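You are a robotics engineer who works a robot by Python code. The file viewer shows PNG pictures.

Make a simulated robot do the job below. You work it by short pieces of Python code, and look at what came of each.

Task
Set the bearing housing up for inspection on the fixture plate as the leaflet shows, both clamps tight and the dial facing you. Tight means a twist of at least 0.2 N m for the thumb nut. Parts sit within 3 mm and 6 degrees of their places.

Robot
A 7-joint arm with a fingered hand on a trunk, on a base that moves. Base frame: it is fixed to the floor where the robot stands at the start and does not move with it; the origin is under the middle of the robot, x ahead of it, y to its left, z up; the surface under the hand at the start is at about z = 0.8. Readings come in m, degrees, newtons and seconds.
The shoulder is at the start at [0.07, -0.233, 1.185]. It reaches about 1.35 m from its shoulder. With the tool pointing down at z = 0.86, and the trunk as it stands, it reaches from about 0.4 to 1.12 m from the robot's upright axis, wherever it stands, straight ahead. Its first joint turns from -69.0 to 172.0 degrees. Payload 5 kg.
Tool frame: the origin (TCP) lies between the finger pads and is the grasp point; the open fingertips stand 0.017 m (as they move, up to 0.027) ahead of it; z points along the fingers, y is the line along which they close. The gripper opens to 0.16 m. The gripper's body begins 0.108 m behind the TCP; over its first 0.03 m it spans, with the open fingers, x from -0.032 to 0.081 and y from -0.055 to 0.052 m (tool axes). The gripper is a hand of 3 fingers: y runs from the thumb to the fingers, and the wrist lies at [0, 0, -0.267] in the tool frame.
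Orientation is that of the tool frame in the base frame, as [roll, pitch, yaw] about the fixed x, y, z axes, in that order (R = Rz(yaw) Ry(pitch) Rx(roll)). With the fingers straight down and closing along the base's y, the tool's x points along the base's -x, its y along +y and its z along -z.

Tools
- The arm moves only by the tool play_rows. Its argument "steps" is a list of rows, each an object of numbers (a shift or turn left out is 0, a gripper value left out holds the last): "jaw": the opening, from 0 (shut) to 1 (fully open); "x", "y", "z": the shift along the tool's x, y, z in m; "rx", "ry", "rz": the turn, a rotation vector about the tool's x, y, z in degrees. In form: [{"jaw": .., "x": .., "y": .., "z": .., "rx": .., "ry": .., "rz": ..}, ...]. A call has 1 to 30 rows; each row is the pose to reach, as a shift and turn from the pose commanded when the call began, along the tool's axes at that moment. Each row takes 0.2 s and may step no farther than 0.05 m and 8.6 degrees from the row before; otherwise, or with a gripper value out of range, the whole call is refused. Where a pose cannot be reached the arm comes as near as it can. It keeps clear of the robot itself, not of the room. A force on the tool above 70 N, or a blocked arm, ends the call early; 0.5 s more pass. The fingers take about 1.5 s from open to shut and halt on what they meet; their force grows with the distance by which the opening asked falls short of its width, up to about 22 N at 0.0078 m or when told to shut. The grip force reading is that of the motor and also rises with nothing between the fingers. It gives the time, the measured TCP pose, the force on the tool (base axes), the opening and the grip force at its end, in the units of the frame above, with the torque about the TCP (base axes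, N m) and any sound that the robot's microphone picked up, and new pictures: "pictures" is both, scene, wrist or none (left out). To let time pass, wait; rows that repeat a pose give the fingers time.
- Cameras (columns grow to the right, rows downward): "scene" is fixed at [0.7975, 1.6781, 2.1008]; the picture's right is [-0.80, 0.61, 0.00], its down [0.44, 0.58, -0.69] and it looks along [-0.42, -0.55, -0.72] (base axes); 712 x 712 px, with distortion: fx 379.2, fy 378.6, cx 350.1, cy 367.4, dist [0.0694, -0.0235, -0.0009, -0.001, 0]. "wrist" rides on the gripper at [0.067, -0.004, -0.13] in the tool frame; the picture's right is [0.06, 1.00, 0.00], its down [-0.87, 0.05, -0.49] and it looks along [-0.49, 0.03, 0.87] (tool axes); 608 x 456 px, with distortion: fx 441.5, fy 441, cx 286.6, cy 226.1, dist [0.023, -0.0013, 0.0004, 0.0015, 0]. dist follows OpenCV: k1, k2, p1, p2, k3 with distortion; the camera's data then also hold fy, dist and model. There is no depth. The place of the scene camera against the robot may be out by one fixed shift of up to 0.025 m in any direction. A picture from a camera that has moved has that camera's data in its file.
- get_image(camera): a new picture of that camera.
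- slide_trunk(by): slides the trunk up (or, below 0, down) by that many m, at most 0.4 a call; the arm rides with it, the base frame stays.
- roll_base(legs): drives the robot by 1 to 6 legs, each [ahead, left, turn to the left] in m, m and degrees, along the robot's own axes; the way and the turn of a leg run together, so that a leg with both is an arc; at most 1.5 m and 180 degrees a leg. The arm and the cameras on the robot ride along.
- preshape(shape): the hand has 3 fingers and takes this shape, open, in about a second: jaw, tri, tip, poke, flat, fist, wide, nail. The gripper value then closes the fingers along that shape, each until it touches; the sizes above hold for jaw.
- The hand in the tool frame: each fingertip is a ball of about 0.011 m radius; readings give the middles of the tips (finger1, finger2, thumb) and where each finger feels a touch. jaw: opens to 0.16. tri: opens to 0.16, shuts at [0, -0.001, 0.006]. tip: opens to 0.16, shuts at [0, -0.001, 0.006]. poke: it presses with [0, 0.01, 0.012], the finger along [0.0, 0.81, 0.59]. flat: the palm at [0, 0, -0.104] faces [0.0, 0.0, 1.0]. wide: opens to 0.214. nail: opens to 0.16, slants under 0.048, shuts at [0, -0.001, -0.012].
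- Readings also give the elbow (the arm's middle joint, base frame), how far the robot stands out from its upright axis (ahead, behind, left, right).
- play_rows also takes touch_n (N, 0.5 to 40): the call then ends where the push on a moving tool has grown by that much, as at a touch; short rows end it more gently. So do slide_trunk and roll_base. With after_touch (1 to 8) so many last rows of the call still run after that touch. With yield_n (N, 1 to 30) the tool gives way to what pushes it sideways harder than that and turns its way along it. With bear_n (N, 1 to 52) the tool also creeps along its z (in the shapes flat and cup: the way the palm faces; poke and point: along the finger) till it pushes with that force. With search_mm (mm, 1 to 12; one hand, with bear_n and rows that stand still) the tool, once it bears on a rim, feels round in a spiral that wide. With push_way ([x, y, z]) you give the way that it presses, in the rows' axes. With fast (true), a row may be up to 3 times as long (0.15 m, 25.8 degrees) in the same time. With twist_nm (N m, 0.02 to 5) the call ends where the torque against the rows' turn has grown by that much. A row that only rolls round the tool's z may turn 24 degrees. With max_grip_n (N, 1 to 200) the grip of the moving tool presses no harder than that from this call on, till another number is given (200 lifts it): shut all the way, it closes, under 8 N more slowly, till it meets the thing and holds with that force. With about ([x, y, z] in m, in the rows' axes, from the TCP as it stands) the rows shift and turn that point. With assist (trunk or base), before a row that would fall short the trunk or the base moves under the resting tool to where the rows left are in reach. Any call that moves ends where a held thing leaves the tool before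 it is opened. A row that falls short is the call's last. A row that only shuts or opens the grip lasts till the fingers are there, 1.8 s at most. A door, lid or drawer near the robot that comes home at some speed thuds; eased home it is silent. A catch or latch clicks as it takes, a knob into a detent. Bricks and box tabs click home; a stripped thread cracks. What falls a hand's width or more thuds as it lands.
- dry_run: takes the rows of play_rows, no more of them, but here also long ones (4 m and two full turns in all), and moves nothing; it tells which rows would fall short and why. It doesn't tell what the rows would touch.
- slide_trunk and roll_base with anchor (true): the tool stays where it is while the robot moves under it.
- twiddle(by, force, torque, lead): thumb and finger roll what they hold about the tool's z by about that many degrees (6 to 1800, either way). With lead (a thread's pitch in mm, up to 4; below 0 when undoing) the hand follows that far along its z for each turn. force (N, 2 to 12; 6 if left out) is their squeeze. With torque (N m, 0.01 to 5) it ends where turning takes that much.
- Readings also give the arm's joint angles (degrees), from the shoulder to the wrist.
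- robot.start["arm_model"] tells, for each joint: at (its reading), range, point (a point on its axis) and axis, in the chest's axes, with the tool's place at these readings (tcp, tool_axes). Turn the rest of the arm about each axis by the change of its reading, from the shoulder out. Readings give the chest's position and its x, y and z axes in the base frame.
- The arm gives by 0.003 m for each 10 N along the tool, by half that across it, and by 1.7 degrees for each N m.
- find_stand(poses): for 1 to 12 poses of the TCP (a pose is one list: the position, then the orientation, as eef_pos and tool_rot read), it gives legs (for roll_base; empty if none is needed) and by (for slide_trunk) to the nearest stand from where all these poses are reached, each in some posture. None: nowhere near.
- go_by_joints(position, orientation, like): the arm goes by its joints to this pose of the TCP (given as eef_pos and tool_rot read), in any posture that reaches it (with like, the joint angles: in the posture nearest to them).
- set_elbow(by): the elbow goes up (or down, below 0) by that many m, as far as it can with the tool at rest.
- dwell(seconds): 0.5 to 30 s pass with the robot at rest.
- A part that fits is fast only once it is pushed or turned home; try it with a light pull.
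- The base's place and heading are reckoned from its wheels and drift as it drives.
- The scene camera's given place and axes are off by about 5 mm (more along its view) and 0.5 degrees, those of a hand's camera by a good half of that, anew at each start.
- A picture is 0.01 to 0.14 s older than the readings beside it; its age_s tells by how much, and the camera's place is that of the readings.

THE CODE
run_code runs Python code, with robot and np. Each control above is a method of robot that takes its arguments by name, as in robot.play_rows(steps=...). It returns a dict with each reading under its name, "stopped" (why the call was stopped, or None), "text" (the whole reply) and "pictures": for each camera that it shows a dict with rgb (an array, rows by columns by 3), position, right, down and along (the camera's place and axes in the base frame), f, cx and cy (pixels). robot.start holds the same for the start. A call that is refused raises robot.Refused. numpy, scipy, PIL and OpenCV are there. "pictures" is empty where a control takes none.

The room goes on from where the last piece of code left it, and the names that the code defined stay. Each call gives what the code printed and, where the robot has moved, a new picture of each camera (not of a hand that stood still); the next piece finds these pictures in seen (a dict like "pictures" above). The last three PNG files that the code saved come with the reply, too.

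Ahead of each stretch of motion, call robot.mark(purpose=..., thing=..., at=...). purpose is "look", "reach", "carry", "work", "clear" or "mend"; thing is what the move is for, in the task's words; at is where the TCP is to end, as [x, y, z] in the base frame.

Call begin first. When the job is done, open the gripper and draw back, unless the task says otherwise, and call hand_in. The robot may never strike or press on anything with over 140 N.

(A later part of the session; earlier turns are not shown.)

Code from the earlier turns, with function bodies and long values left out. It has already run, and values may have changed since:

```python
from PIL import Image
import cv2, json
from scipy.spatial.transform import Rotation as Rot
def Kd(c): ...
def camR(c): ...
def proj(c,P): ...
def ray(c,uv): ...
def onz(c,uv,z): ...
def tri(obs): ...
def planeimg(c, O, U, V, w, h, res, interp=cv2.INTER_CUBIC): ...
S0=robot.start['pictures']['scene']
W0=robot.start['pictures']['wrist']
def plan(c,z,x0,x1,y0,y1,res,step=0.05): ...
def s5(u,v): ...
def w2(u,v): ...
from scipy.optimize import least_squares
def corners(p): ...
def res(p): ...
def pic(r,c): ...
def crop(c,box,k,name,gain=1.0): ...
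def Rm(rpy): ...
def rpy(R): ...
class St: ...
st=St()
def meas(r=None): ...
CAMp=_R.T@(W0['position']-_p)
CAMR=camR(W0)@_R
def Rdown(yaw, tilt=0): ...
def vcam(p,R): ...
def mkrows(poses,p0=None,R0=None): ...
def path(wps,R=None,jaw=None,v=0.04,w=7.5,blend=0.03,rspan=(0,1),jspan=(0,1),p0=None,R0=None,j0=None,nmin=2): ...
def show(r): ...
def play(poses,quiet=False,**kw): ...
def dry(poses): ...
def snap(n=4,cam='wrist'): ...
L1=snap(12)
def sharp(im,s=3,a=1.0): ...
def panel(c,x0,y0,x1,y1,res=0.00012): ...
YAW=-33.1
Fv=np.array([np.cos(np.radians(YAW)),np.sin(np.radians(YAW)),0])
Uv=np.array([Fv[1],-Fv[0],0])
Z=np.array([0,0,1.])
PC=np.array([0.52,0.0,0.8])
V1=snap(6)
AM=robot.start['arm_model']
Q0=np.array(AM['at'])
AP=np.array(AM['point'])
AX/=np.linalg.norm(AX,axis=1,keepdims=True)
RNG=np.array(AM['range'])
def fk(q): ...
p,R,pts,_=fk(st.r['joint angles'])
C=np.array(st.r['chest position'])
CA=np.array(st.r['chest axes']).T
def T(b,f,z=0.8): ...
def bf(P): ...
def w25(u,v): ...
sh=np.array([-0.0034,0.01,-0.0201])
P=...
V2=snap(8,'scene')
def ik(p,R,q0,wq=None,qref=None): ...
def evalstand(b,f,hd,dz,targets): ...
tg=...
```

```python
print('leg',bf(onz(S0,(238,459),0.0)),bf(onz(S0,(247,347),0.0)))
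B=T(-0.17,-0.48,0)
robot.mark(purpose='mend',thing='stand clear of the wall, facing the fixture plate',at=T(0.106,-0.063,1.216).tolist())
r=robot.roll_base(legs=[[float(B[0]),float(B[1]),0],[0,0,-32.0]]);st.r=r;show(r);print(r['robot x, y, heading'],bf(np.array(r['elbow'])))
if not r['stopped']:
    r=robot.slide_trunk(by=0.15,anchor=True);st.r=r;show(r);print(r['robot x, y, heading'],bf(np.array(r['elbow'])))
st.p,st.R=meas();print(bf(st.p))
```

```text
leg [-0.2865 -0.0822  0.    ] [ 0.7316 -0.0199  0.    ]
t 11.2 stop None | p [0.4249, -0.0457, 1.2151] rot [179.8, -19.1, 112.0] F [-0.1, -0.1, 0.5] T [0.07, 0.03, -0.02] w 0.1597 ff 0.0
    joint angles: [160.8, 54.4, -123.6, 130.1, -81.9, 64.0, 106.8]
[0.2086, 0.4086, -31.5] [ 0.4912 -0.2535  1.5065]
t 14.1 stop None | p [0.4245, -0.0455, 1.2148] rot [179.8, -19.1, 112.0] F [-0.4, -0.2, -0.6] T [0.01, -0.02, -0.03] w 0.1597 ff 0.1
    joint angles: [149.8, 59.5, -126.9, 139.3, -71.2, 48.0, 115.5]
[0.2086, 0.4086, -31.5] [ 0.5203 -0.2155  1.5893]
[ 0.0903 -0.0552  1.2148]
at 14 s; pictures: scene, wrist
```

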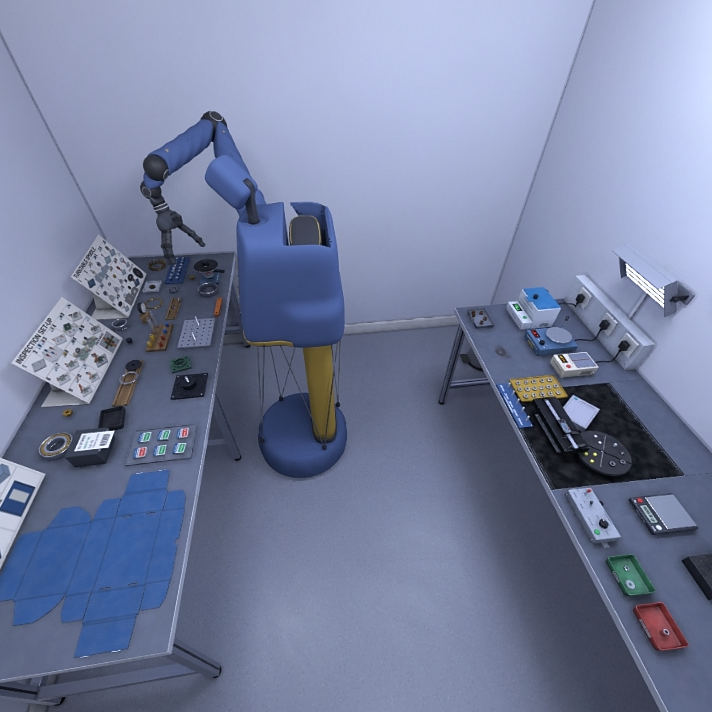

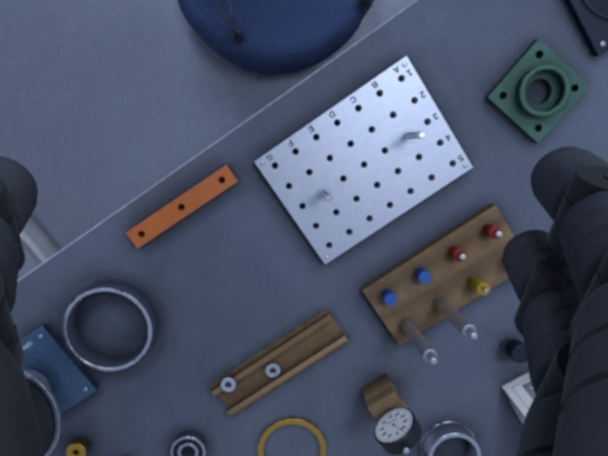

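```python
V3=snap(8)
robot.mark(purpose='reach',thing='blue rest pin',at=T(0.05,0.16,0.83).tolist())
r=robot.preshape(shape='tip');st.r=r;show(r);print(r['fingertips'])
def big(c,box=None,k=2.5,name='a.png',gain=1.2,marks=None,rot=True,sh=0.6):
    box=box or (0,0,608,456)
    im=np.array(Image.fromarray(c['rgb']).crop(box).resize((int((box[2]-box[0])*k),int((box[3]-box[1])*k)),Image.BICUBIC))
    im=np.clip(sharp(im,1.2*k,sh)*gain,0,255).astype(np.uint8).copy()
    for m in (marks if marks is not None else []):
        m=np.asarray(m,float); uv=m if m.shape[-1]==2 else proj(c,m)
        q=(uv-box[:2]+.5)*k-.5
        if q.ndim==1: cv2.drawMarker(im,tuple(int(round(x)) for x in q),(255,0,255),cv2.MARKER_CROSS,9,1)
        else: cv2.polylines(im,[np.round(q*16).astype(np.int32)],False,(0,255,0),1,cv2.LINE_AA,4)
    stp=10 if k>=5 else (20 if k>=3 else 50)
    for u in range(-(-box[0]//stp)*stp,box[2],stp):
        x=int((u-box[0]+.5)*k);cv2.line(im,(x,0),(x,6),(255,255,0),1);cv2.putText(im,str(u),(x-12,18),0,0.38,(255,255,0),1)
    for v in range(-(-box[1]//stp)*stp,box[3],stp):
        y=int((v-box[1]+.5)*k);cv2.line(im,(0,y),(6,y),(255,255,0),1);cv2.putText(im,str(v),(8,y+4),0,0.38,(255,255,0),1)
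    Image.fromarray(im).save(name)
    global unbig
    unbig=lambda x,y,b=box,k=k: np.array([(x+.5)/k-.5+b[0],(y+.5)/k-.5+b[1]])
big(V3,(240,30,600,390),3.5)
```

```text
t 15.0 stop None | p [0.4245, -0.0455, 1.2152] rot [179.8, -19.1, 112.0] F [0.0, 0.6, -0.6] T [-0.02, 0.01, 0.02] w 0.1597 ff 0.1
    joint angles: [149.9, 59.5, -126.9, 139.3, -71.3, 48.0, 115.5]
[[0.0145, 0.0909, 0.0066], [-0.0157, 0.089, 0.0059], [0.0002, -0.0912, 0.0043]]
at 15 s; pictures: scene, wrist, a.png
```

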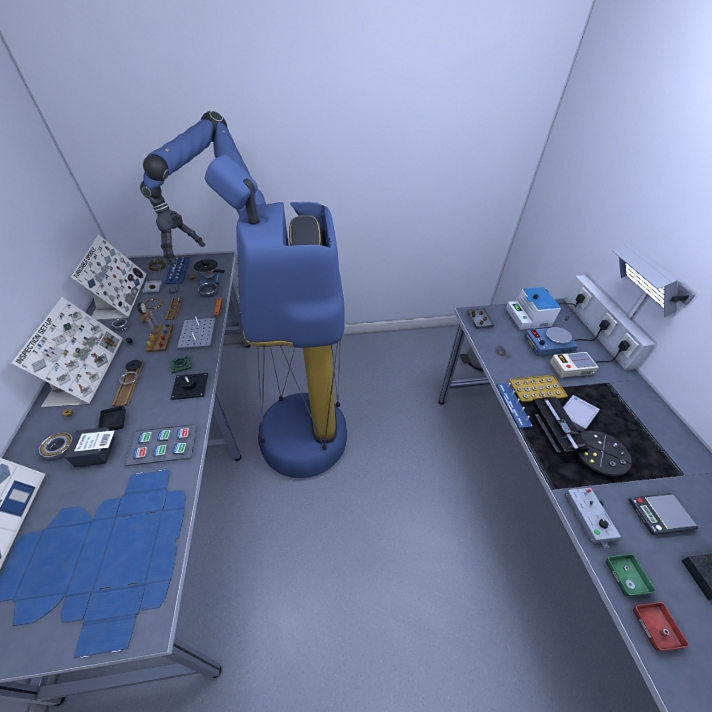

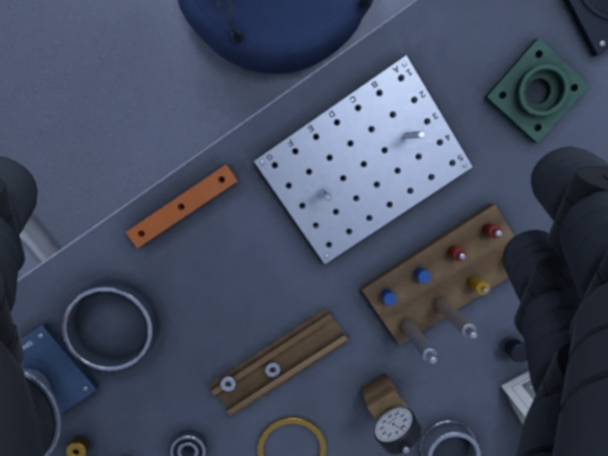

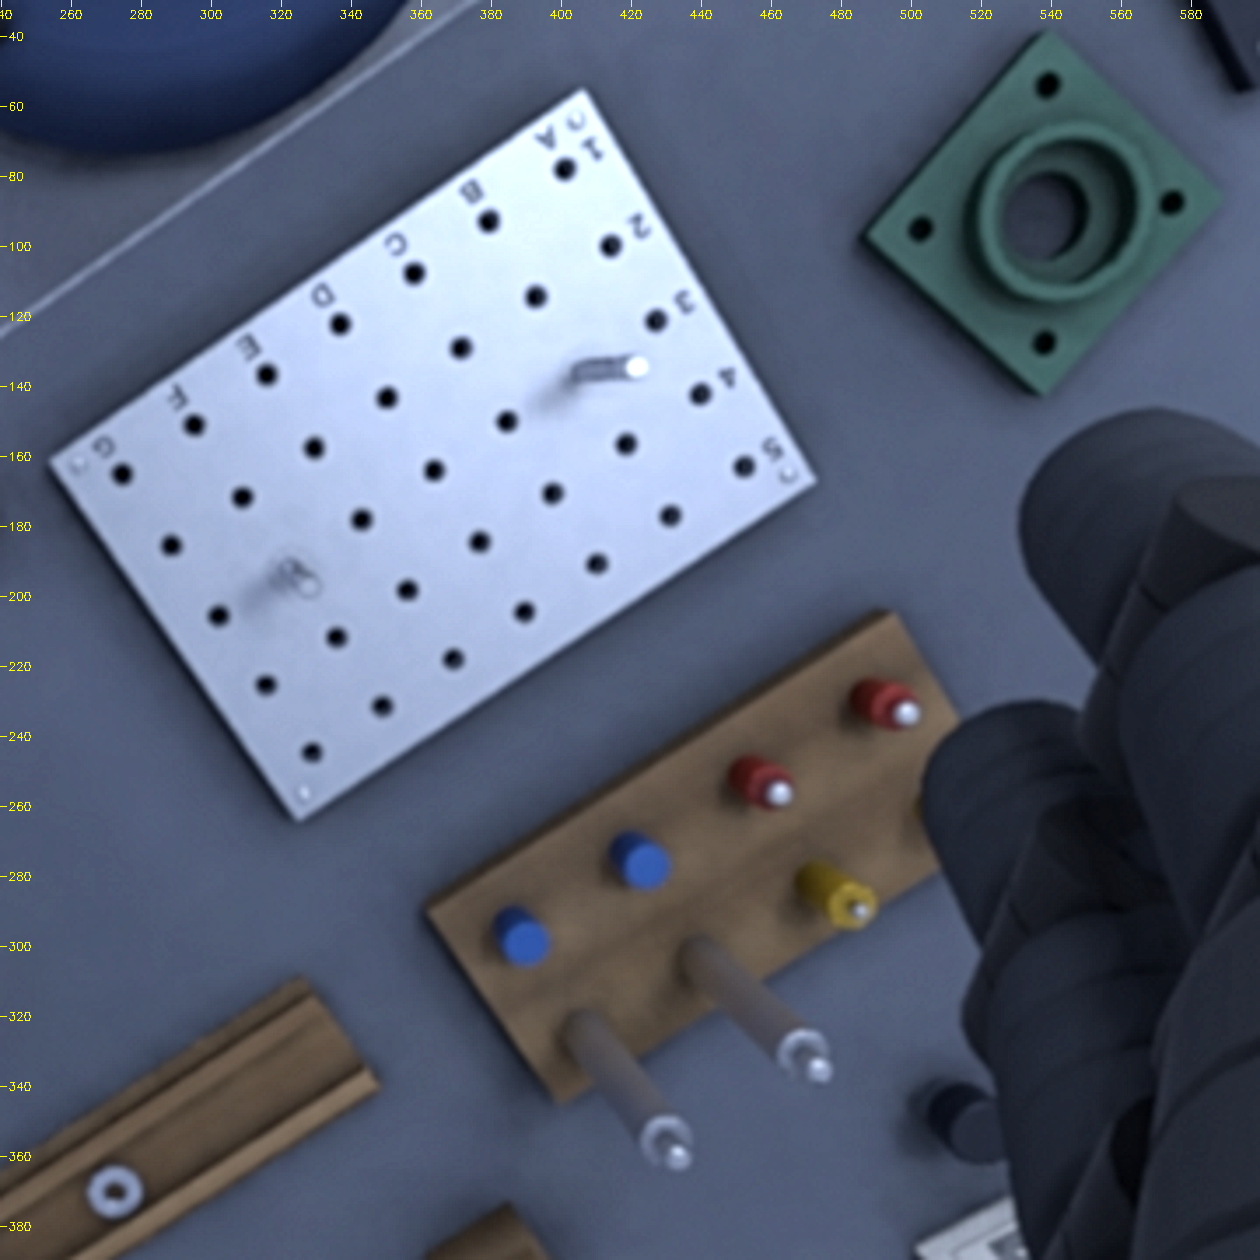

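```python
def Rt(yaw=0,tilt=0): return Rdown(YAW+yaw,tilt)
p=T(0.02,-0.03,1.0)
robot.mark(purpose='reach',thing='blue rest pin',at=p.tolist())
play(path([p],Rt(0),jaw=0.7));print(st.r['fingertips'],bf(np.array(st.r['elbow'])),meas()[0]-st.p)
V4=snap(8);big(V4,None,2.4)
```

```text
t 17.2 stop None | p [0.4565, -0.0191, 1.1113] rot [179.2, -11.1, 129.7] F [-0.5, -0.5, 0.0] T [0.04, 0.01, -0.01] w 0.1308 ff 6.6
    joint angles: [150.6, 41.2, -145.7, 144.2, -48.2, 28.7, 108.1] | out of reach, approached as far as the arm can: row 5 (row 5: joint 3, 4 at its end (1 is at the shoulder); short by 0.038 m and 7.0 degrees) | joints allow a turn about the tool's z of: [60.0, -280.0]
[[0.0144, 0.0737, 0.0064], [-0.0149, 0.0741, 0.0072], [-0.0004, -0.074, 0.0062]] [ 0.4039 -0.1513  1.6993] [-0.0274 -0.0187  0.1113]
at 17 s; pictures: scene, wrist, a.png
```

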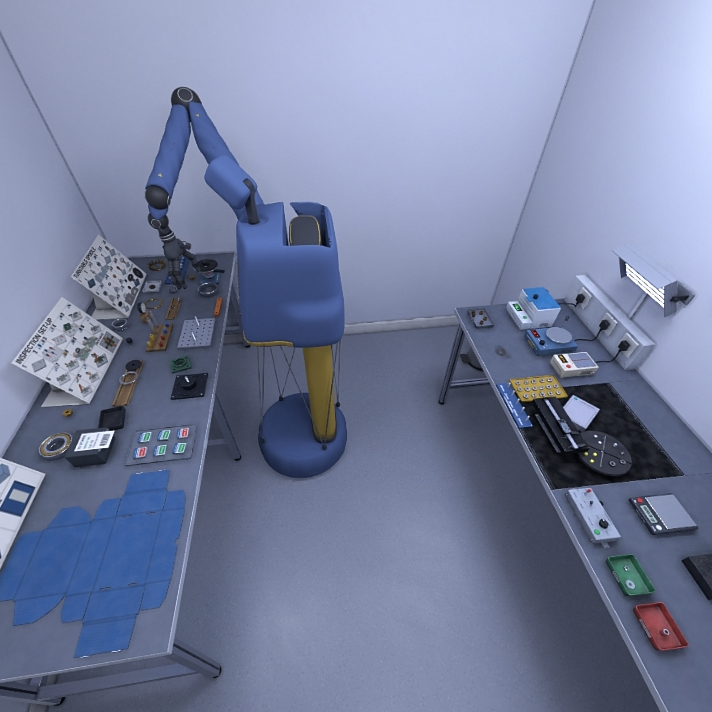

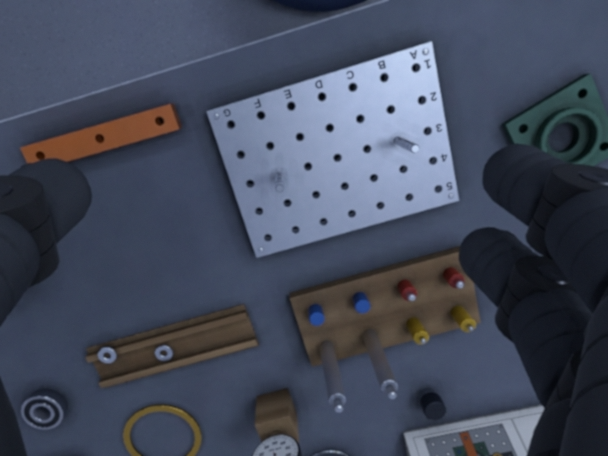

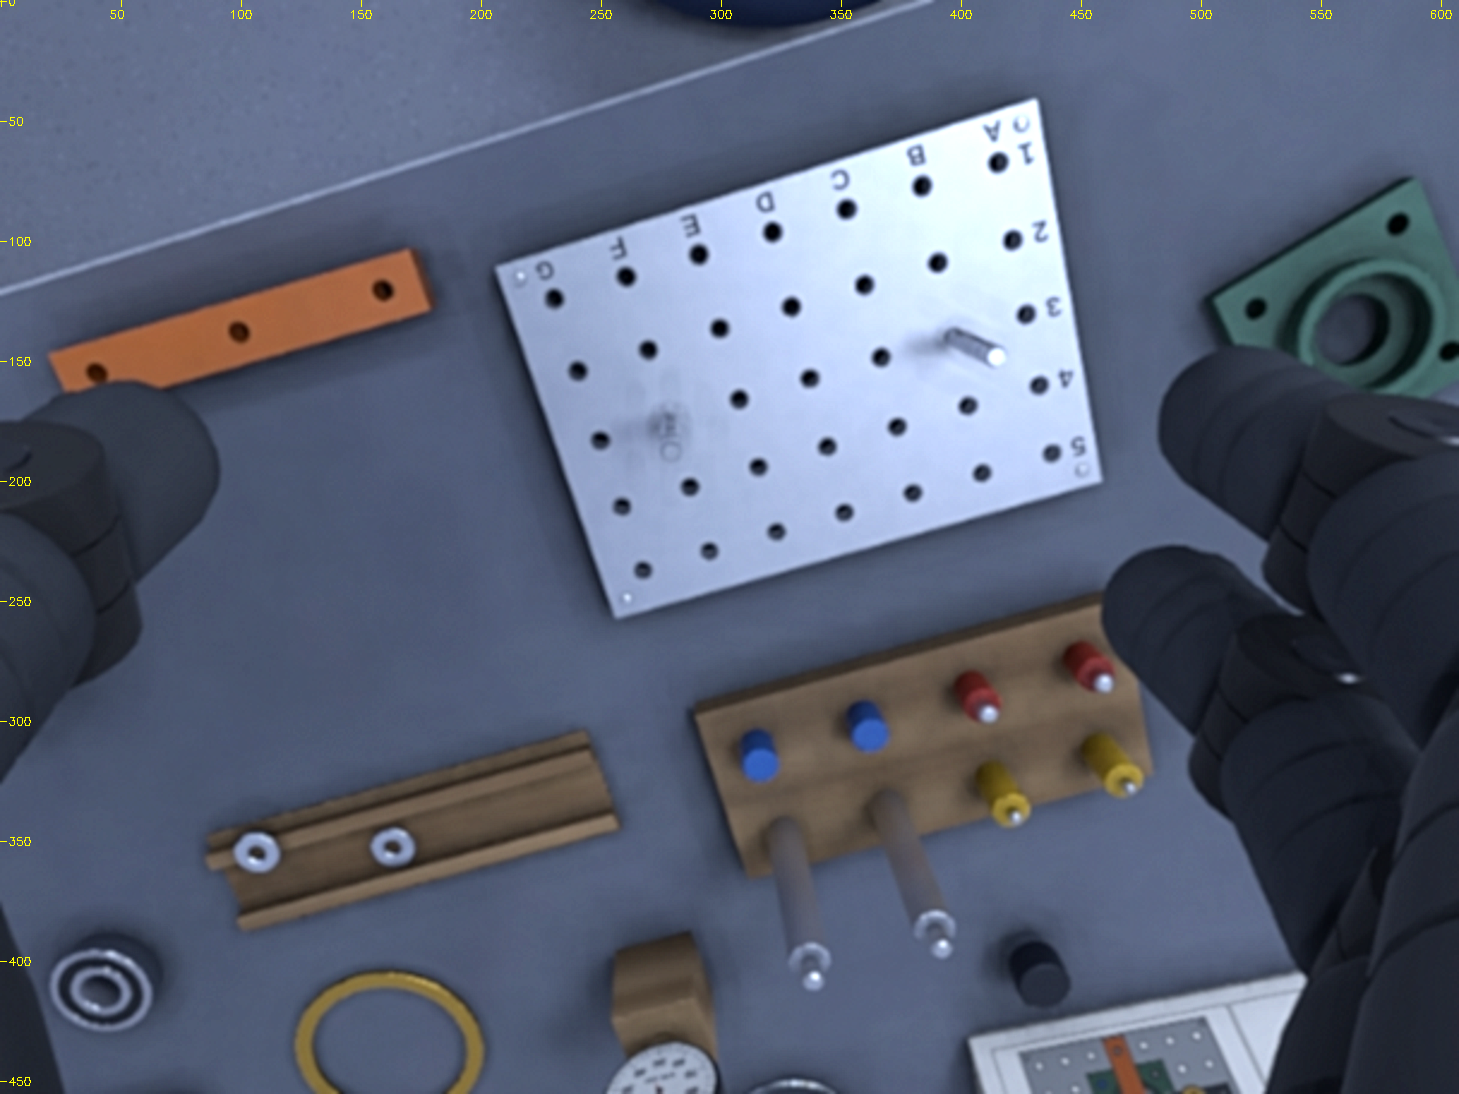

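```python
st.p,st.R=meas();st.jaw=0.1308/0.16
b0=bf(np.array([0.2086,0.4086,0]));print(b0)
tg=dict(plate=(0,0,0.85,0),frontH=(0,-0.06,1.02,0),plateH=(0,0,1.05,0),rack=(0,0.18,0.85,0),strap=(0.6,-0.01,0.81,0),nut1=(0.52,0.13,0.81,0),nut2=(0.05,0.52,0.81,-90),bridge=(0.21,-0.075,0.81,0),bridgeH=(0.21,-0.075,0.98,0),hous=(-0.24,0.03,0.81,0))
for dz in (0.3,0.35):
    print(dz);evalstand(b0[0],b0[1],-31.5,dz,tg)
def blob(c,uv,rad=6,dark=True):
    g=c['rgb'].astype(float).mean(2);uv=np.array(uv,float)
    for _ in range(4):
        x0,y0=np.round(uv).astype(int);r=int(rad+3)
        if x0<r or y0<r or x0>=608-r or y0>=456-r: return None
        P=g[y0-r:y0+r+1,x0-r:x0+r+1];yy,xx=np.mgrid[y0-r:y0+r+1,x0-r:x0+r+1]
        d=np.hypot(xx-uv[0],yy-uv[1]);bg=np.median(P[(d>rad)&(d<rad+2.5)])
        w=(bg-P if dark else P-bg)*(d<=rad);m=w.max()
        if m<0.3*bg and dark: return None
        w=np.clip((w-0.25*m)/(0.3*m),0,1)
        uv=np.array([(w*xx).sum(),(w*yy).sum()])/w.sum()
    return uv
IJ=np.array([(i,j) for i in range(-3,4) for j in range(-2,3) if (abs(i),j)!=(2,0)])
def findholes(c,cor,rad=6):
    H=cv2.getPerspectiveTransform(np.float32([(-3,-2),(3,-2),(3,2),(-3,2)]),np.float32(cor))
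    G=cv2.perspectiveTransform(np.float32(IJ)[None],H)[0];o=[]
    for ij,g in zip(IJ,G):
        u=blob(c,g,rad)
        if u is not None and np.linalg.norm(u-g)<2.5:o.append((ij,u))
    c['holes']=o;print(len(o),'holes')
findholes(V3,[(401,78),(274.6,165),(329,244.5),(452.3,163)],5)
findholes(V4,[(415.5,67),(230.7,124),(267.7,237),(437.7,188.5)],6)
def hole3(pl,ij):
    ij=np.asarray(ij,float);y=np.radians(pl[3]);F=np.array([np.cos(y),np.sin(y),0]);U=np.array([F[1],-F[0],0])
    return pl[:3]+(ij[...,0:1]*U+ij[...,1:2]*F)*pl[4]
for c in (V3,V4):
    f=lambda x:(proj(c,hole3(np.r_[x,0.03],[h[0] for h in c['holes']]))-np.array([h[1] for h in c['holes']])).ravel()
    s=least_squares(f,[0.52,0,0.81,-31]);print(s.x,np.std(s.fun))
    print(c['tcp'][1].T@(c['position']-c['tcp'][0]),Rot.from_matrix((camR(c)@c['tcp'][1])@CAMR.T).as_rotvec(degrees=True))
```

```text
[-0.1722 -0.484   0.    ]
0.3
  plate    [  85.   38. -127.  125.  -57.  -25.   82.] err 0.0 elbow [0.3669 0.0521 1.4269]
  frontH   [ 108.   35. -133.  144.  -58.  -16.  100.] err 0.0 elbow [0.3433 0.0553 1.606 ]
  plateH   [ 103.   42. -120.  139.  -68.   -9.   94.] err 0.0 elbow [0.3935 0.0289 1.5694]
  rack     [  89.   34. -126.  105.  -55.   -9.   70.] err 0.0 elbow [0.3315 0.0767 1.4569]
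  strap    [  98.   84. -143.   92.  -45.   -0.    9.] err 0.0 elbow [ 0.6089 -0.3144  1.4686]
  nut1     [  94.   68. -141.   87.  -43.    4.   21.] err 0.0 elbow [ 0.5606 -0.1655  1.4761]
  nut2     [  77.   11. -118.   30.  -62.   19.  118.] err 0.0 elbow [0.1138 0.128  1.3405]
  bridge   [  86.   64. -138.  126.  -45.  -29.   52.] err 0.0 elbow [ 0.5435 -0.1368  1.4396]
  bridgeH  [ 103.   73. -132.  140.  -67.  -19.   63.] err 0.0 elbow [ 0.5796 -0.2098  1.5052]
  hous     [  81.   11. -122.  109.  -60.  -19.   97.] err 0.0 elbow [0.117  0.1365 1.3792]
0.35
  plate    [  81.   37. -129.  121.  -53.  -27.   78.] err 0.0 elbow [0.3578 0.0529 1.4441]
  frontH   [  94.   40. -124.  141.  -66.  -22.   97.] err 0.0 elbow [0.3786 0.0476 1.546 ]
  plateH   [  98.   41. -122.  136.  -66.  -14.   92.] err 0.0 elbow [0.3874 0.0389 1.5826]
  rack     [  85.   33. -127.  101.  -52.  -11.   68.] err 0.0 elbow [0.3191 0.0806 1.4746]
  strap    [  92.   79. -146.   88.  -36.    2.   12.] err 0.0 elbow [ 0.5982 -0.2675  1.5106]
  nut1     [  88.   65. -141.   83.  -38.    5.   22.] err 0.0 elbow [ 0.5461 -0.1398  1.5009]
  nut2     [  73.    6. -131.   22.  -54.   30.  124.] err 0.0 elbow [0.0697 0.1195 1.3526]
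  bridge   [  81.   61. -139.  121.  -39.  -30.   49.] err 0.0 elbow [ 0.5276 -0.1155  1.4638]
  bridgeH  [  98.   71. -134.  136.  -61.  -24.   59.] err 0.0 elbow [ 0.5716 -0.1894  1.5395]
  hous     [  77.   10. -124.  104.  -57.  -21.   93.] err 0.0 elbow [0.1116 0.1289 1.3931]
33 holes
33 holes
[  0.5209  -0.0029   0.8185 -30.5746] 0.04854114605651744
[ 0.0659 -0.0019 -0.1296] [-0.0742 -0.0446 -0.1525]
[  0.5201  -0.0019   0.8189 -30.516 ] 0.045457744102007695
[ 0.0673 -0.0033 -0.1299] [-0.1595 -0.0669  0.0736]
at 17 s; pictures: none, as the robot has not moved
```

```python
g=robot.get_image(camera='wrist');print(g['text'],g['taken'],g['pictures']['wrist']['position'],V4['position'])
robot.mark(purpose='mend',thing='arm reach over the fixture plate',at=st.p.tolist())
r=robot.slide_trunk(by=0.17,anchor=True);st.r=r;show(r);st.p,st.R=meas()
V5=snap(8);findholes(V5,[(415.5,67),(230.7,124),(267.7,237),(437.7,188.5)],6)
def chk(c):
    print('cam in tool',c['tcp'][1].T@(c['position']-c['tcp'][0]),Rot.from_matrix((camR(c)@c['tcp'][1])@CAMR.T).as_rotvec(degrees=True))
chk(V5)
print(r['text'])
p=T(0.045,0.0,1.0)
dry(path([p],Rt(2.5),jaw=0.5))
```

```text
taken  [0.4264 0.0092 1.2517] [0.4264 0.0092 1.2517]
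t 18.0 stop None | p [0.4551, -0.0206, 1.1113] rot [179.2, -11.2, 129.7] F [-0.8, 0.3, -0.6] T [0.0, -0.02, 0.01] w 0.1275 ff 0.1
    joint angles: [149.9, 41.0, -146.2, 144.2, -47.8, 27.8, 107.9] | out of reach, approached as far as the arm can: row 1
33 holes
cam in tool [ 0.0659 -0.0033 -0.1295] [-0.078  -0.0812  0.011 ]
time: 18.0
eef_pos: [0.4551, -0.0206, 1.1113]
tool_rot: [179.2, -11.2, 129.7]
ft_force: [-0.8, 0.3, -0.6]
wrist_torque: [0.0, -0.02, 0.01]
gripper_width: 0.1275
finger_force: 0.1
shape: tip
fingertips: [[0.0152, 0.075, 0.0061], [-0.0152, 0.0752, 0.0058], [0.0008, -0.0767, 0.0049]]
joint angles: [149.9, 41.0, -146.2, 144.2, -47.8, 27.8, 107.9]
elbow: [0.1756, -0.2566, 1.7037]
out of reach, approached as far as the arm can: row 1
trunk travel left (down, up): [-0.731, 0.209]
robot x, y, heading: [0.2086, 0.4086, -31.5]
stands out: [0.527, 0.28, 0.28, 0.69]
chest position: [0.2124, 0.4014, 1.3413]
chest axes: [[0.8531, -0.5218, -0.0031], [0.5218, 0.853, 0.0043], [0.0004, -0.0052, 1.0]]
every row is in reach
fingertips at the last pose, as now bent (base frame): [[0.521, 0.035, 0.994], [0.547, 0.02, 0.994], [0.457, -0.102, 0.996]]
at 18 s; pictures: scene, wrist
```

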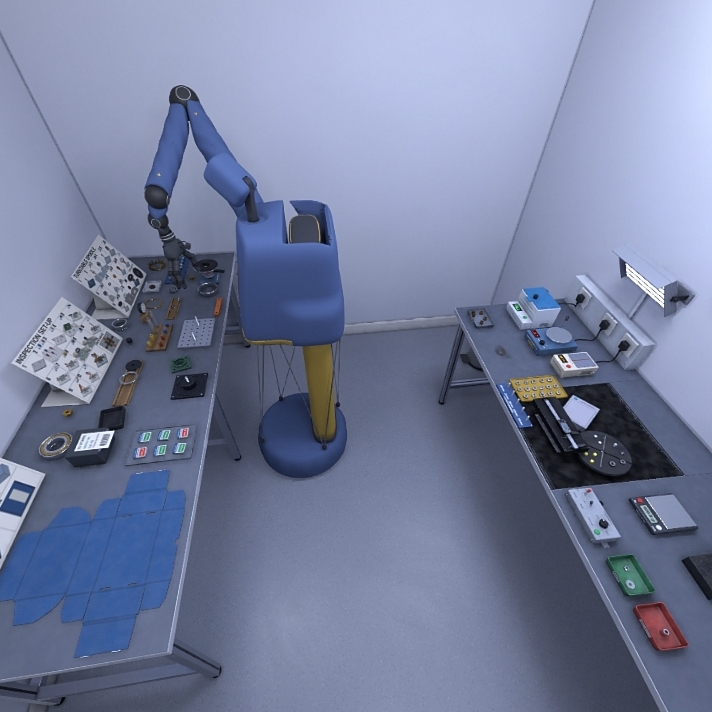

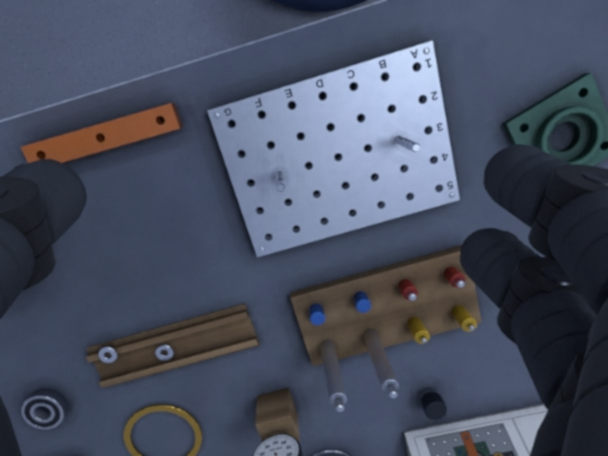

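```python
st.jaw=0.1275/0.16
p=T(0.045,0.0,1.0)
robot.mark(purpose='reach',thing='blue rest pin',at=p.tolist())
play(path([p],Rt(2.5),jaw=0.6));print(st.r['fingertips'],bf(np.array(st.r['elbow'])),meas()[0]-st.p)
V6=snap(8);chk(V6)
robot.mark(purpose='mend',thing='arm reach over the fixture plate',at=st.p.tolist())
r=robot.slide_trunk(by=0.16,anchor=True);st.r=r;show(r);print(meas()[0]-st.p,bf(np.array(st.r['elbow'])))
V7=snap(8);chk(V7);big(V7,None,2.4)
```

```text
t 19.5 stop None | p [0.4941, -0.0379, 0.9991] rot [-179.9, -0.3, 149.4] F [0.2, 0.3, -0.5] T [0.0, 0.0, 0.02] w 0.1004 ff 0.1
    joint angles: [134.9, 34.9, -146.5, 144.2, -46.9, 2.3, 91.0] | joints allow a turn about the tool's z of: [80.0, -260.0]
[[0.0151, 0.0594, 0.0065], [-0.0154, 0.059, 0.0075], [-0.0003, -0.0615, 0.0053]] [ 0.3511 -0.0381  1.6506] [-0.0013 -0.0002 -0.0009]
cam in tool [ 0.0668 -0.0035 -0.1296] [-0.0419 -0.1531 -0.0961]
t 22.4 stop None | p [0.494, -0.0372, 0.9992] rot [-179.9, -0.2, 149.3] F [-0.2, -0.4, -0.1] T [0.0, 0.01, 0.0] w 0.0957 ff 0.1
    joint angles: [113.3, 34.4, -146.5, 137.7, -46.0, -14.9, 86.7]
[-0.0014  0.0005 -0.0008] [0.3444 0.0538 1.6588]
cam in tool [ 0.066  -0.0037 -0.1298] [-0.0415 -0.2127 -0.0982]
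at 22 s; pictures: scene, wrist, a.png
```

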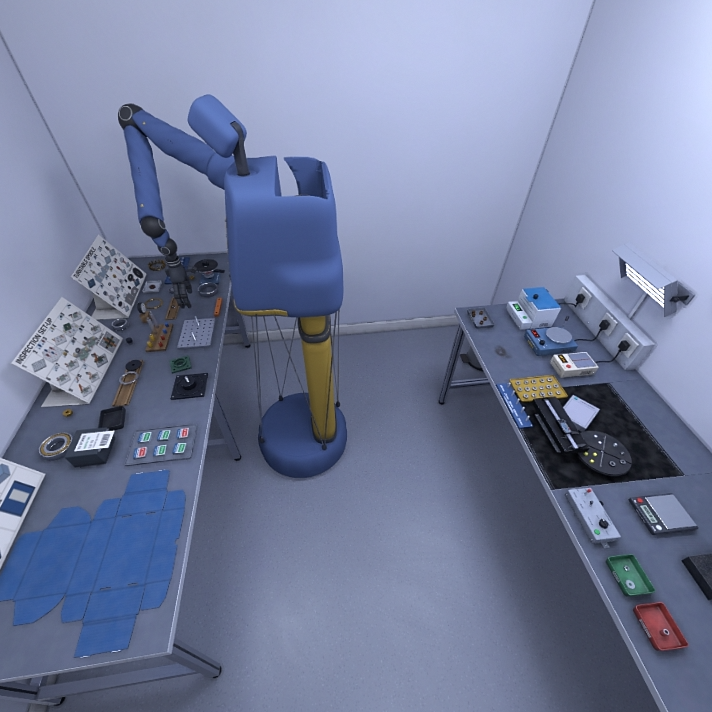

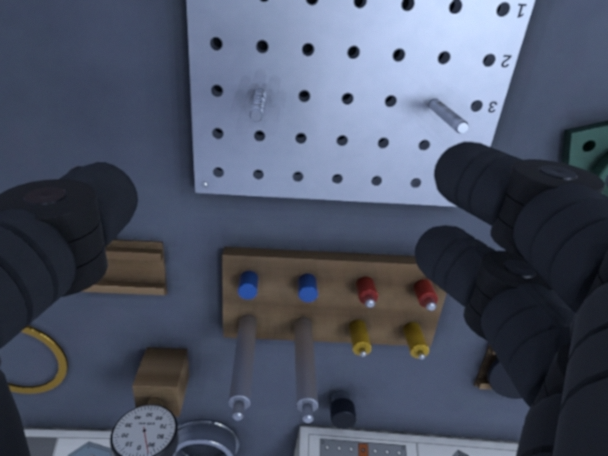

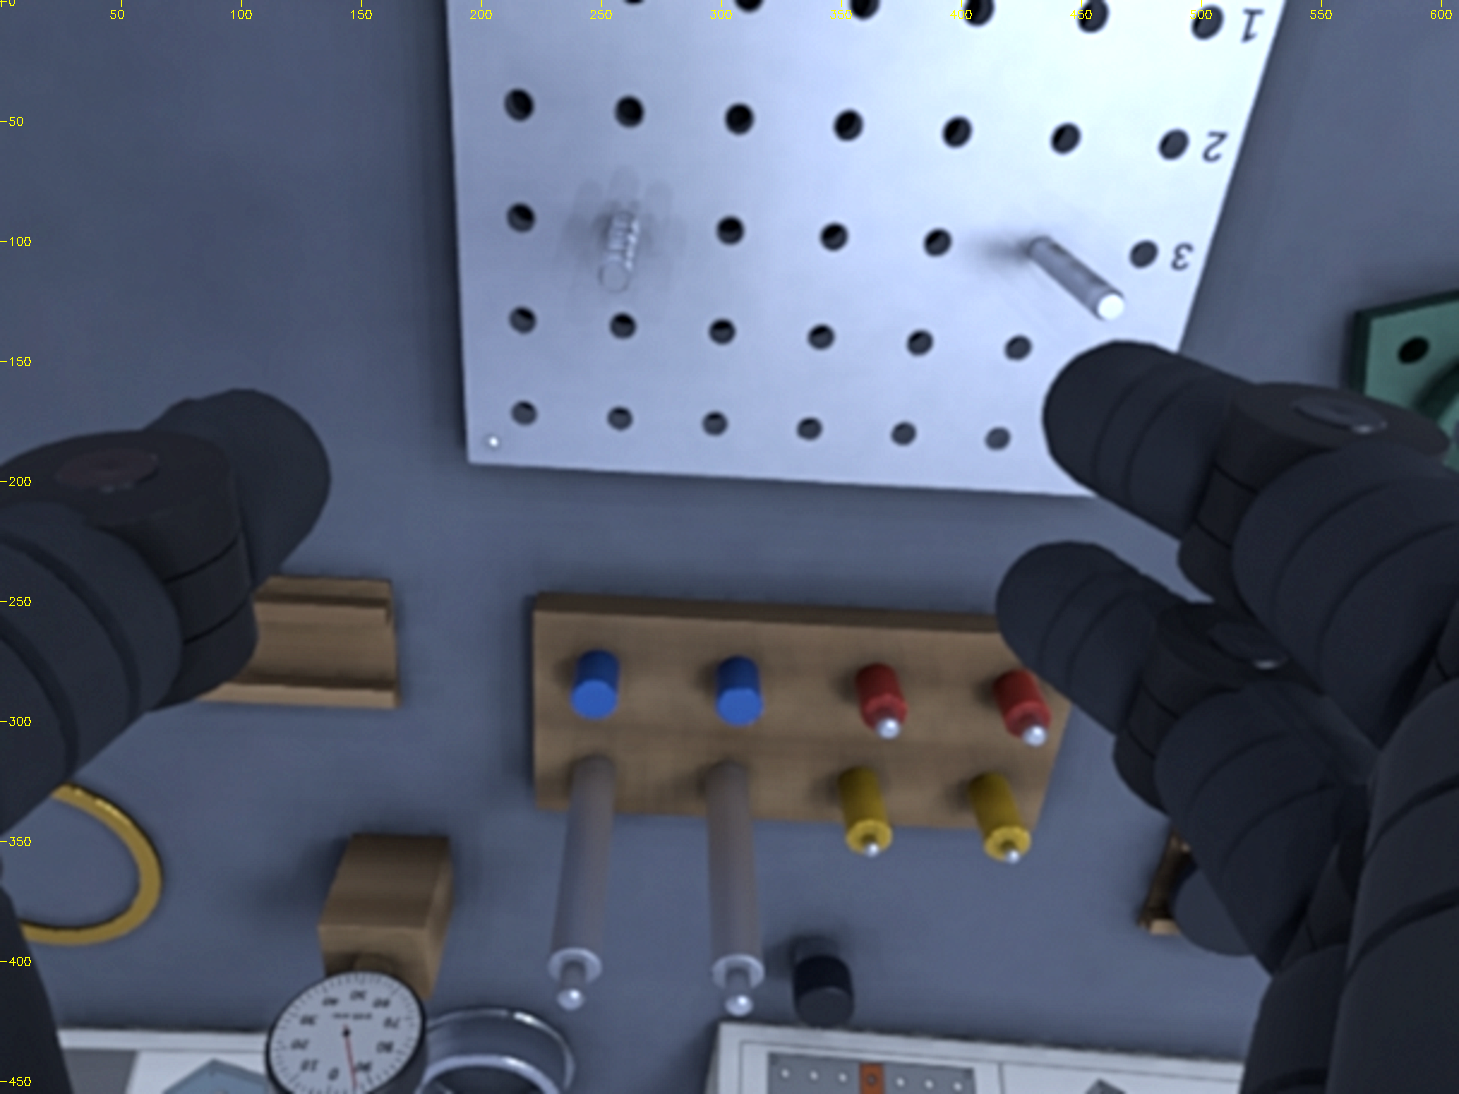

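```python
PL=np.array([0.5205,-0.0024,0.8187,-30.55,0.03])
def autoholes(c,tol=4,skip=()):
    o=[]
    for ij in IJ:
        if tuple(ij) in skip: continue
        P=hole3(PL,ij);g=proj(c,P);d=np.linalg.norm(P-c['position']);rad=0.0042/d*441+2
        if not(0<g[0]<608 and 0<g[1]<456):continue
        u=blob(c,g,rad)
        if u is not None and np.linalg.norm(u-g)<tol:o.append((ij,u))
    c['holes']=o;print(len(o),'holes')
for c in (V6,V7):autoholes(c,6,skip=[(-3,1),(-3,2)])
def corr(c,he):
    # he: shift (camera axes, m) and turn (deg) of the true camera against the given one
    d=dict(c);M=camR(c);d['position']=c['position']+M.T@he[:3]
    d['right'],d['down'],d['along']=Rot.from_rotvec(he[3:6],degrees=True).as_matrix()@M;return d
def BA(views,sp=0.0005,sr=0.08,fixpitch=True):
    n=len(views)
    def f(x):
        pl=x[:5].copy();he=x[5:11];r=[he[:3]/0.003,he[3:]/0.3,[(pl[4]-0.03)/(1e-6 if fixpitch else 1e-3)]]
        for k,c in enumerate(views):
            e=x[11+6*k:17+6*k];d=corr(c,he+e)
            r.append((proj(d,hole3(pl,[h[0] for h in c['holes']]))-np.array([h[1] for h in c['holes']])).ravel()/0.2)
            r+= [e[:3]/sp,e[3:]/sr]
        return np.concatenate(r)
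    s=least_squares(f,np.r_[PL,np.zeros(6+6*n)],x_scale='jac',loss='soft_l1')
    cov=np.linalg.inv(s.jac.T@s.jac);print('plate',s.x[:5],'he',s.x[5:11],'\n sd',np.sqrt(np.diag(cov))[:11])
    print(s.x[11:].reshape(-1,6)*[1000,1000,1000,1,1,1],np.std(s.fun));return s.x
x=BA([V3,V4,V5,V6,V7]);x2=BA([V3,V4,V5,V6,V7],fixpitch=False)
big(V7,(210,240,460,430),5.5)
```

```text
25 holes
24 holes
plate [  0.5188  -0.0033   0.818  -30.5865   0.03  ] he [-0.0017 -0.0002  0.0006 -0.0526 -0.0125 -0.0236] 
 sd [0.0017 0.0016 0.0028 0.2636 0.     0.0019 0.0016 0.0028 0.0839 0.1243 0.2436]
[[-0.2315  0.0297 -0.1584 -0.0017  0.0345  0.0161]
 [-0.116   0.0994  0.2381  0.0327  0.0332 -0.0385]
 [ 0.3928 -0.1255 -0.3319 -0.0183 -0.0729 -0.0156]
 [-0.0393 -0.0165  0.233  -0.0225 -0.0076  0.021 ]
 [ 0.0119  0.0065  0.0179  0.0073 -0.0017  0.0123]] 0.2374886274969002
plate [  0.5189  -0.0035   0.8188 -30.5669   0.0299] he [-0.0017  0.0002  0.0007 -0.0572 -0.0213 -0.0056] 
 sd [0.0017 0.0016 0.0032 0.2647 0.0001 0.0019 0.0017 0.0028 0.0843 0.1247 0.2445]
[[-0.1468 -0.0206  0.0091 -0.0068  0.0288  0.0166]
 [-0.1048  0.0927  0.2834  0.0328  0.0328 -0.0384]
 [ 0.4116 -0.1332 -0.2871 -0.0183 -0.0728 -0.0153]
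 [-0.0839  0.0205  0.1127 -0.0199 -0.0055  0.0213]
 [-0.0326  0.0434 -0.0991  0.0096  0.0004  0.0126]] 0.2349080253262243
at 22 s; pictures: a.png
```

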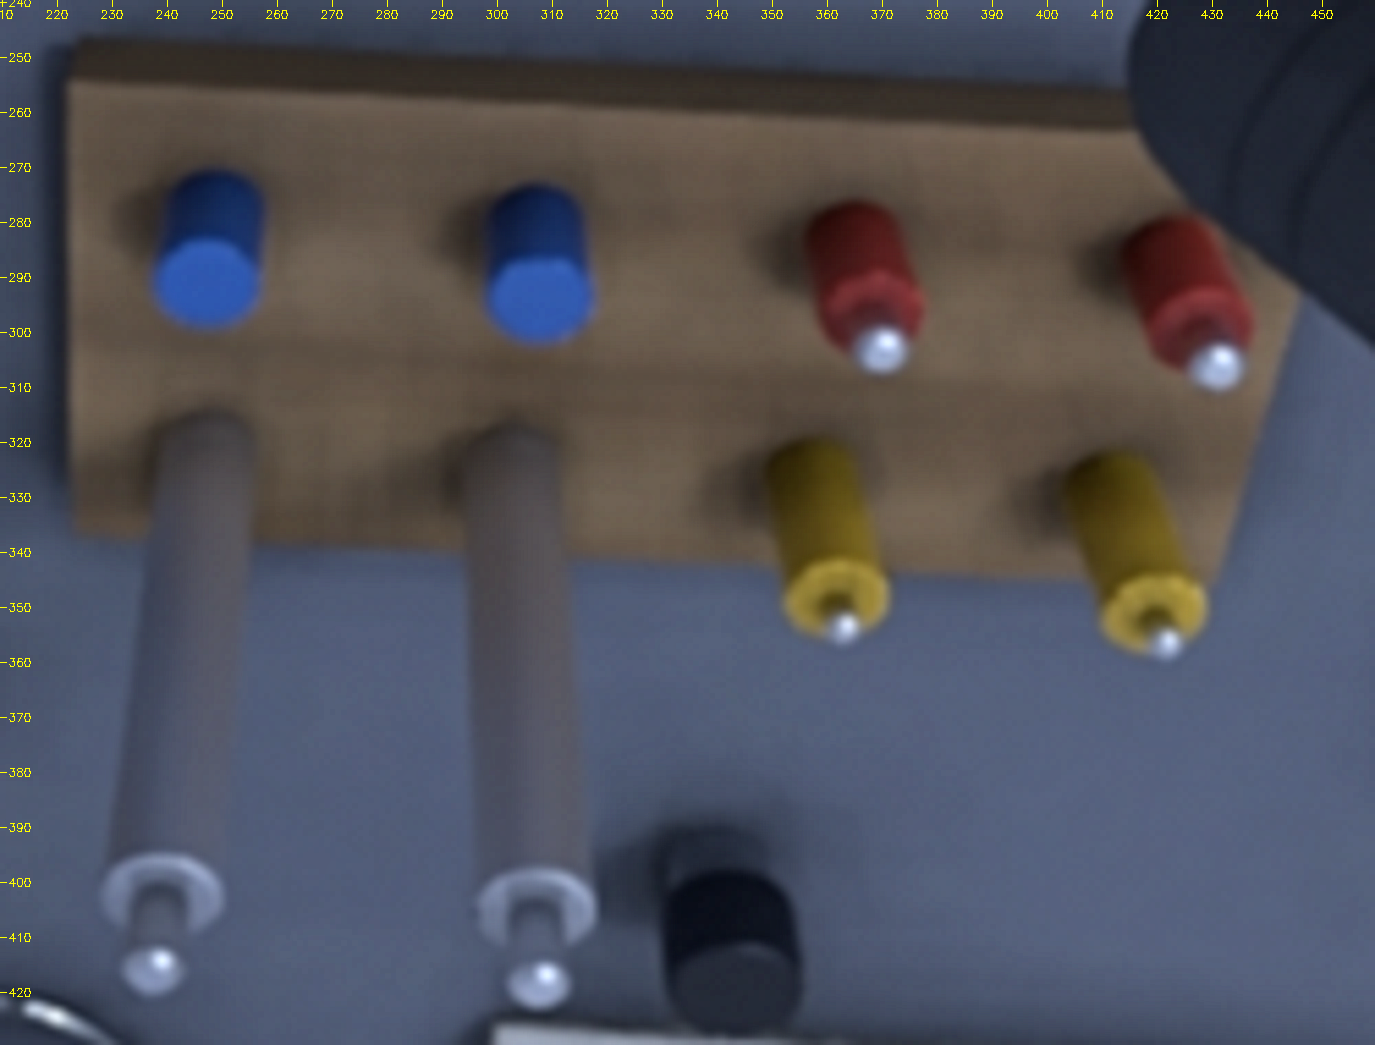

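```python
from scipy.ndimage import map_coordinates
def circle(P,r,n=60,ax=Z):
    ax=np.asarray(ax,float);ax=ax/np.linalg.norm(ax);a=np.cross(ax,[1,0,0.01]);a/=np.linalg.norm(a);b=np.cross(ax,a)
    t=np.linspace(0,2*np.pi,n)[:,None];return np.asarray(P)+r*(a*np.cos(t)+b*np.sin(t))
def ballsil(c,P,r):
    v=P-c['position'];d=np.linalg.norm(v);return circle(P-v/d*r*r/d,r*np.sqrt(1-(r/d)**2),60,v)
def toolcam(c,he=np.zeros(6)):
    d=dict(c);d['position']=CAMp0.copy();d['right'],d['down'],d['along']=CAMR0;return corr(d,he)
allv=[V1,V3,V4,V5,V6,V7,L1]
CAMp0=np.mean([c['tcp'][1].T@(c['position']-c['tcp'][0]) for c in allv],0)
CAMR0=Rot.from_matrix([camR(c)@c['tcp'][1] for c in allv]).mean().as_matrix();print(CAMp0,CAMR0)
tc=toolcam(V7)
big(tc,(60,120,540,320),3,gain=1.8,marks=[ballsil(tc,t,0.011) for t in V7['tips']]);print(V7['tips'])
```

```text
[ 0.0664 -0.0032 -0.1296] [[ 0.0626  0.998  -0.0009]
 [-0.8695  0.0541 -0.4909]
 [-0.4899  0.0315  0.8712]]
[[ 0.0148  0.0581  0.0069]
 [-0.0144  0.0581  0.0073]
 [ 0.0004 -0.0592  0.0045]]
at 22 s; pictures: a.png
```

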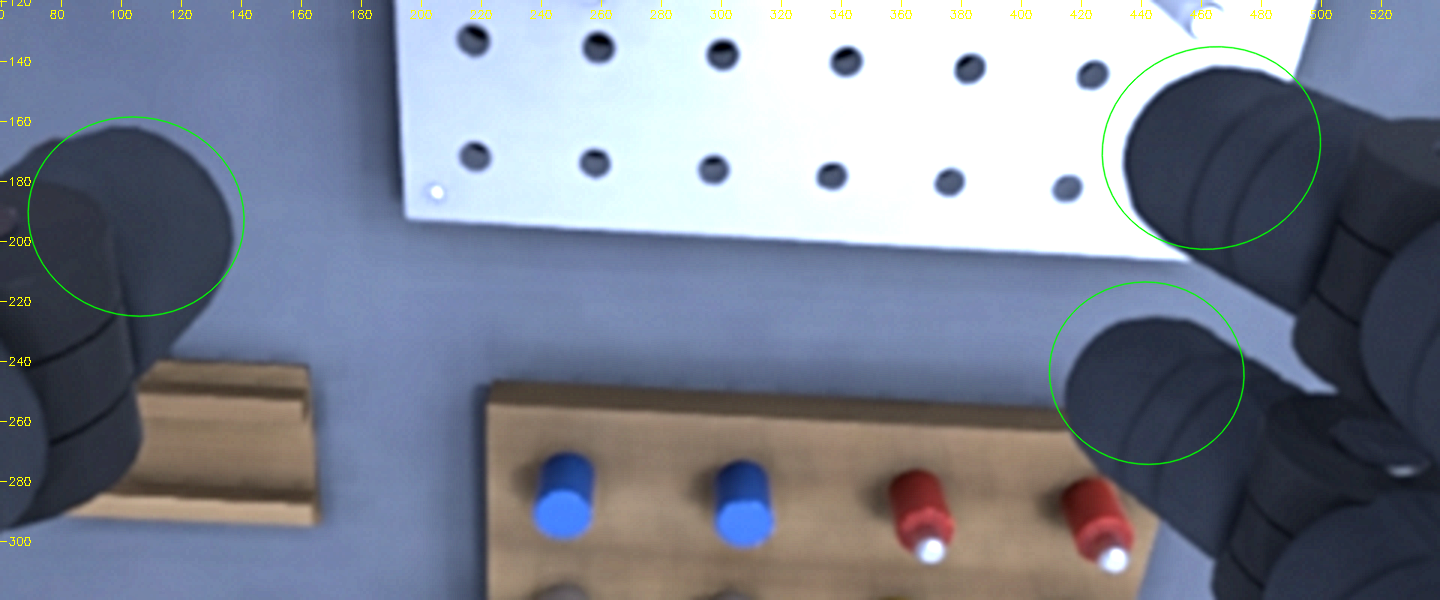

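```python
def tipedges(c,k):
    tc=toolcam(c);t=c['tips'][k];cen=proj(tc,t);d=np.linalg.norm(t-tc['position']);r0=0.011/d*441
    g=cv2.GaussianBlur(c['rgb'].astype(np.float32).mean(2),(0,0),0.7)
    angs=np.radians(np.arange(-105,35,6)) if k==2 else np.radians(np.arange(140,275,6))
    E=[]
    for a in angs:
        rr=np.arange(0.45*r0,1.3*r0,0.25);u=cen[0]+rr*np.cos(a);v=cen[1]+rr*np.sin(a)
        if u.min()<1 or u.max()>606: continue
        pr=map_coordinates(g,[v,u],order=1);dg=np.gradient(pr);dg/=np.maximum(pr,20)
        i=np.argmax(dg)
        if dg[i]>0.015:E.append((u[i],v[i]))
    return np.array(E)
def fitball(c,k,r):
    E=tipedges(c,k);tc=toolcam(c);V=ray(tc,E)
    f=lambda P:(np.linalg.norm(np.cross(V,P[:3]-tc['position']),axis=1)-P[3])*1000
    t=c['tips'][k]
    s=least_squares(lambda x:np.r_[f(x),((x[:3]-t)@((t-tc['position'])/np.linalg.norm(t-tc['position'])))*1e4],np.r_[t,r],loss='soft_l1',f_scale=0.1)
    return s.x,np.std(s.fun),len(E)
for n,c in zip('34567',(V3,V4,V5,V6,V7)):
    for k in range(3):
        try:
            x_,sd,m=fitball(c,k,0.01);print(n,k,(CAMR0@(x_[:3]-c['tips'][k]))*1000,'r %.1f sd %.2f n %d'%(x_[3]*1000,sd,m))
        except Exception as e:print(n,k,'-')
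```

```text
3 0 [ 1.8238  1.2368 -0.983 ] r 10.7 sd 0.09 n 23
3 1 [ 2.2535  1.9227 -1.3308] r 10.3 sd 0.09 n 23
3 2 [-2.7944  1.6035 -1.6187] r 11.7 sd 0.09 n 23
4 0 [ 2.3304  0.9427 -1.0559] r 10.6 sd 0.44 n 22
4 1 [ 1.1541  2.71   -0.6444] r 10.0 sd 0.09 n 23
4 2 [-3.2508  1.6844 -1.4989] r 12.0 sd 0.98 n 24
5 0 [ 1.6835  1.7346 -0.6506] r 10.9 sd 0.33 n 22
5 1 [ 0.3238  2.0919 -0.2618] r 10.1 sd 0.14 n 23
5 2 [-2.0167  2.6558 -0.832 ] r 12.0 sd 0.86 n 23
6 0 [ 1.2645  1.5187 -0.3174] r 9.9 sd 0.10 n 23
6 1 [ 1.9531  3.0903 -0.8256] r 10.6 sd 0.44 n 23
6 2 [-3.1244  1.9996 -1.1642] r 12.2 sd 0.08 n 24
7 0 [ 1.3836  1.4495 -0.361 ] r 10.0 sd 0.10 n 23
7 1 [ 1.1422  3.7577 -0.5477] r 10.4 sd 0.12 n 23
7 2 [-2.3699  2.2644 -0.7924] r 12.1 sd 0.10 n 24
at 22 s; pictures: none, as the robot has not moved
```

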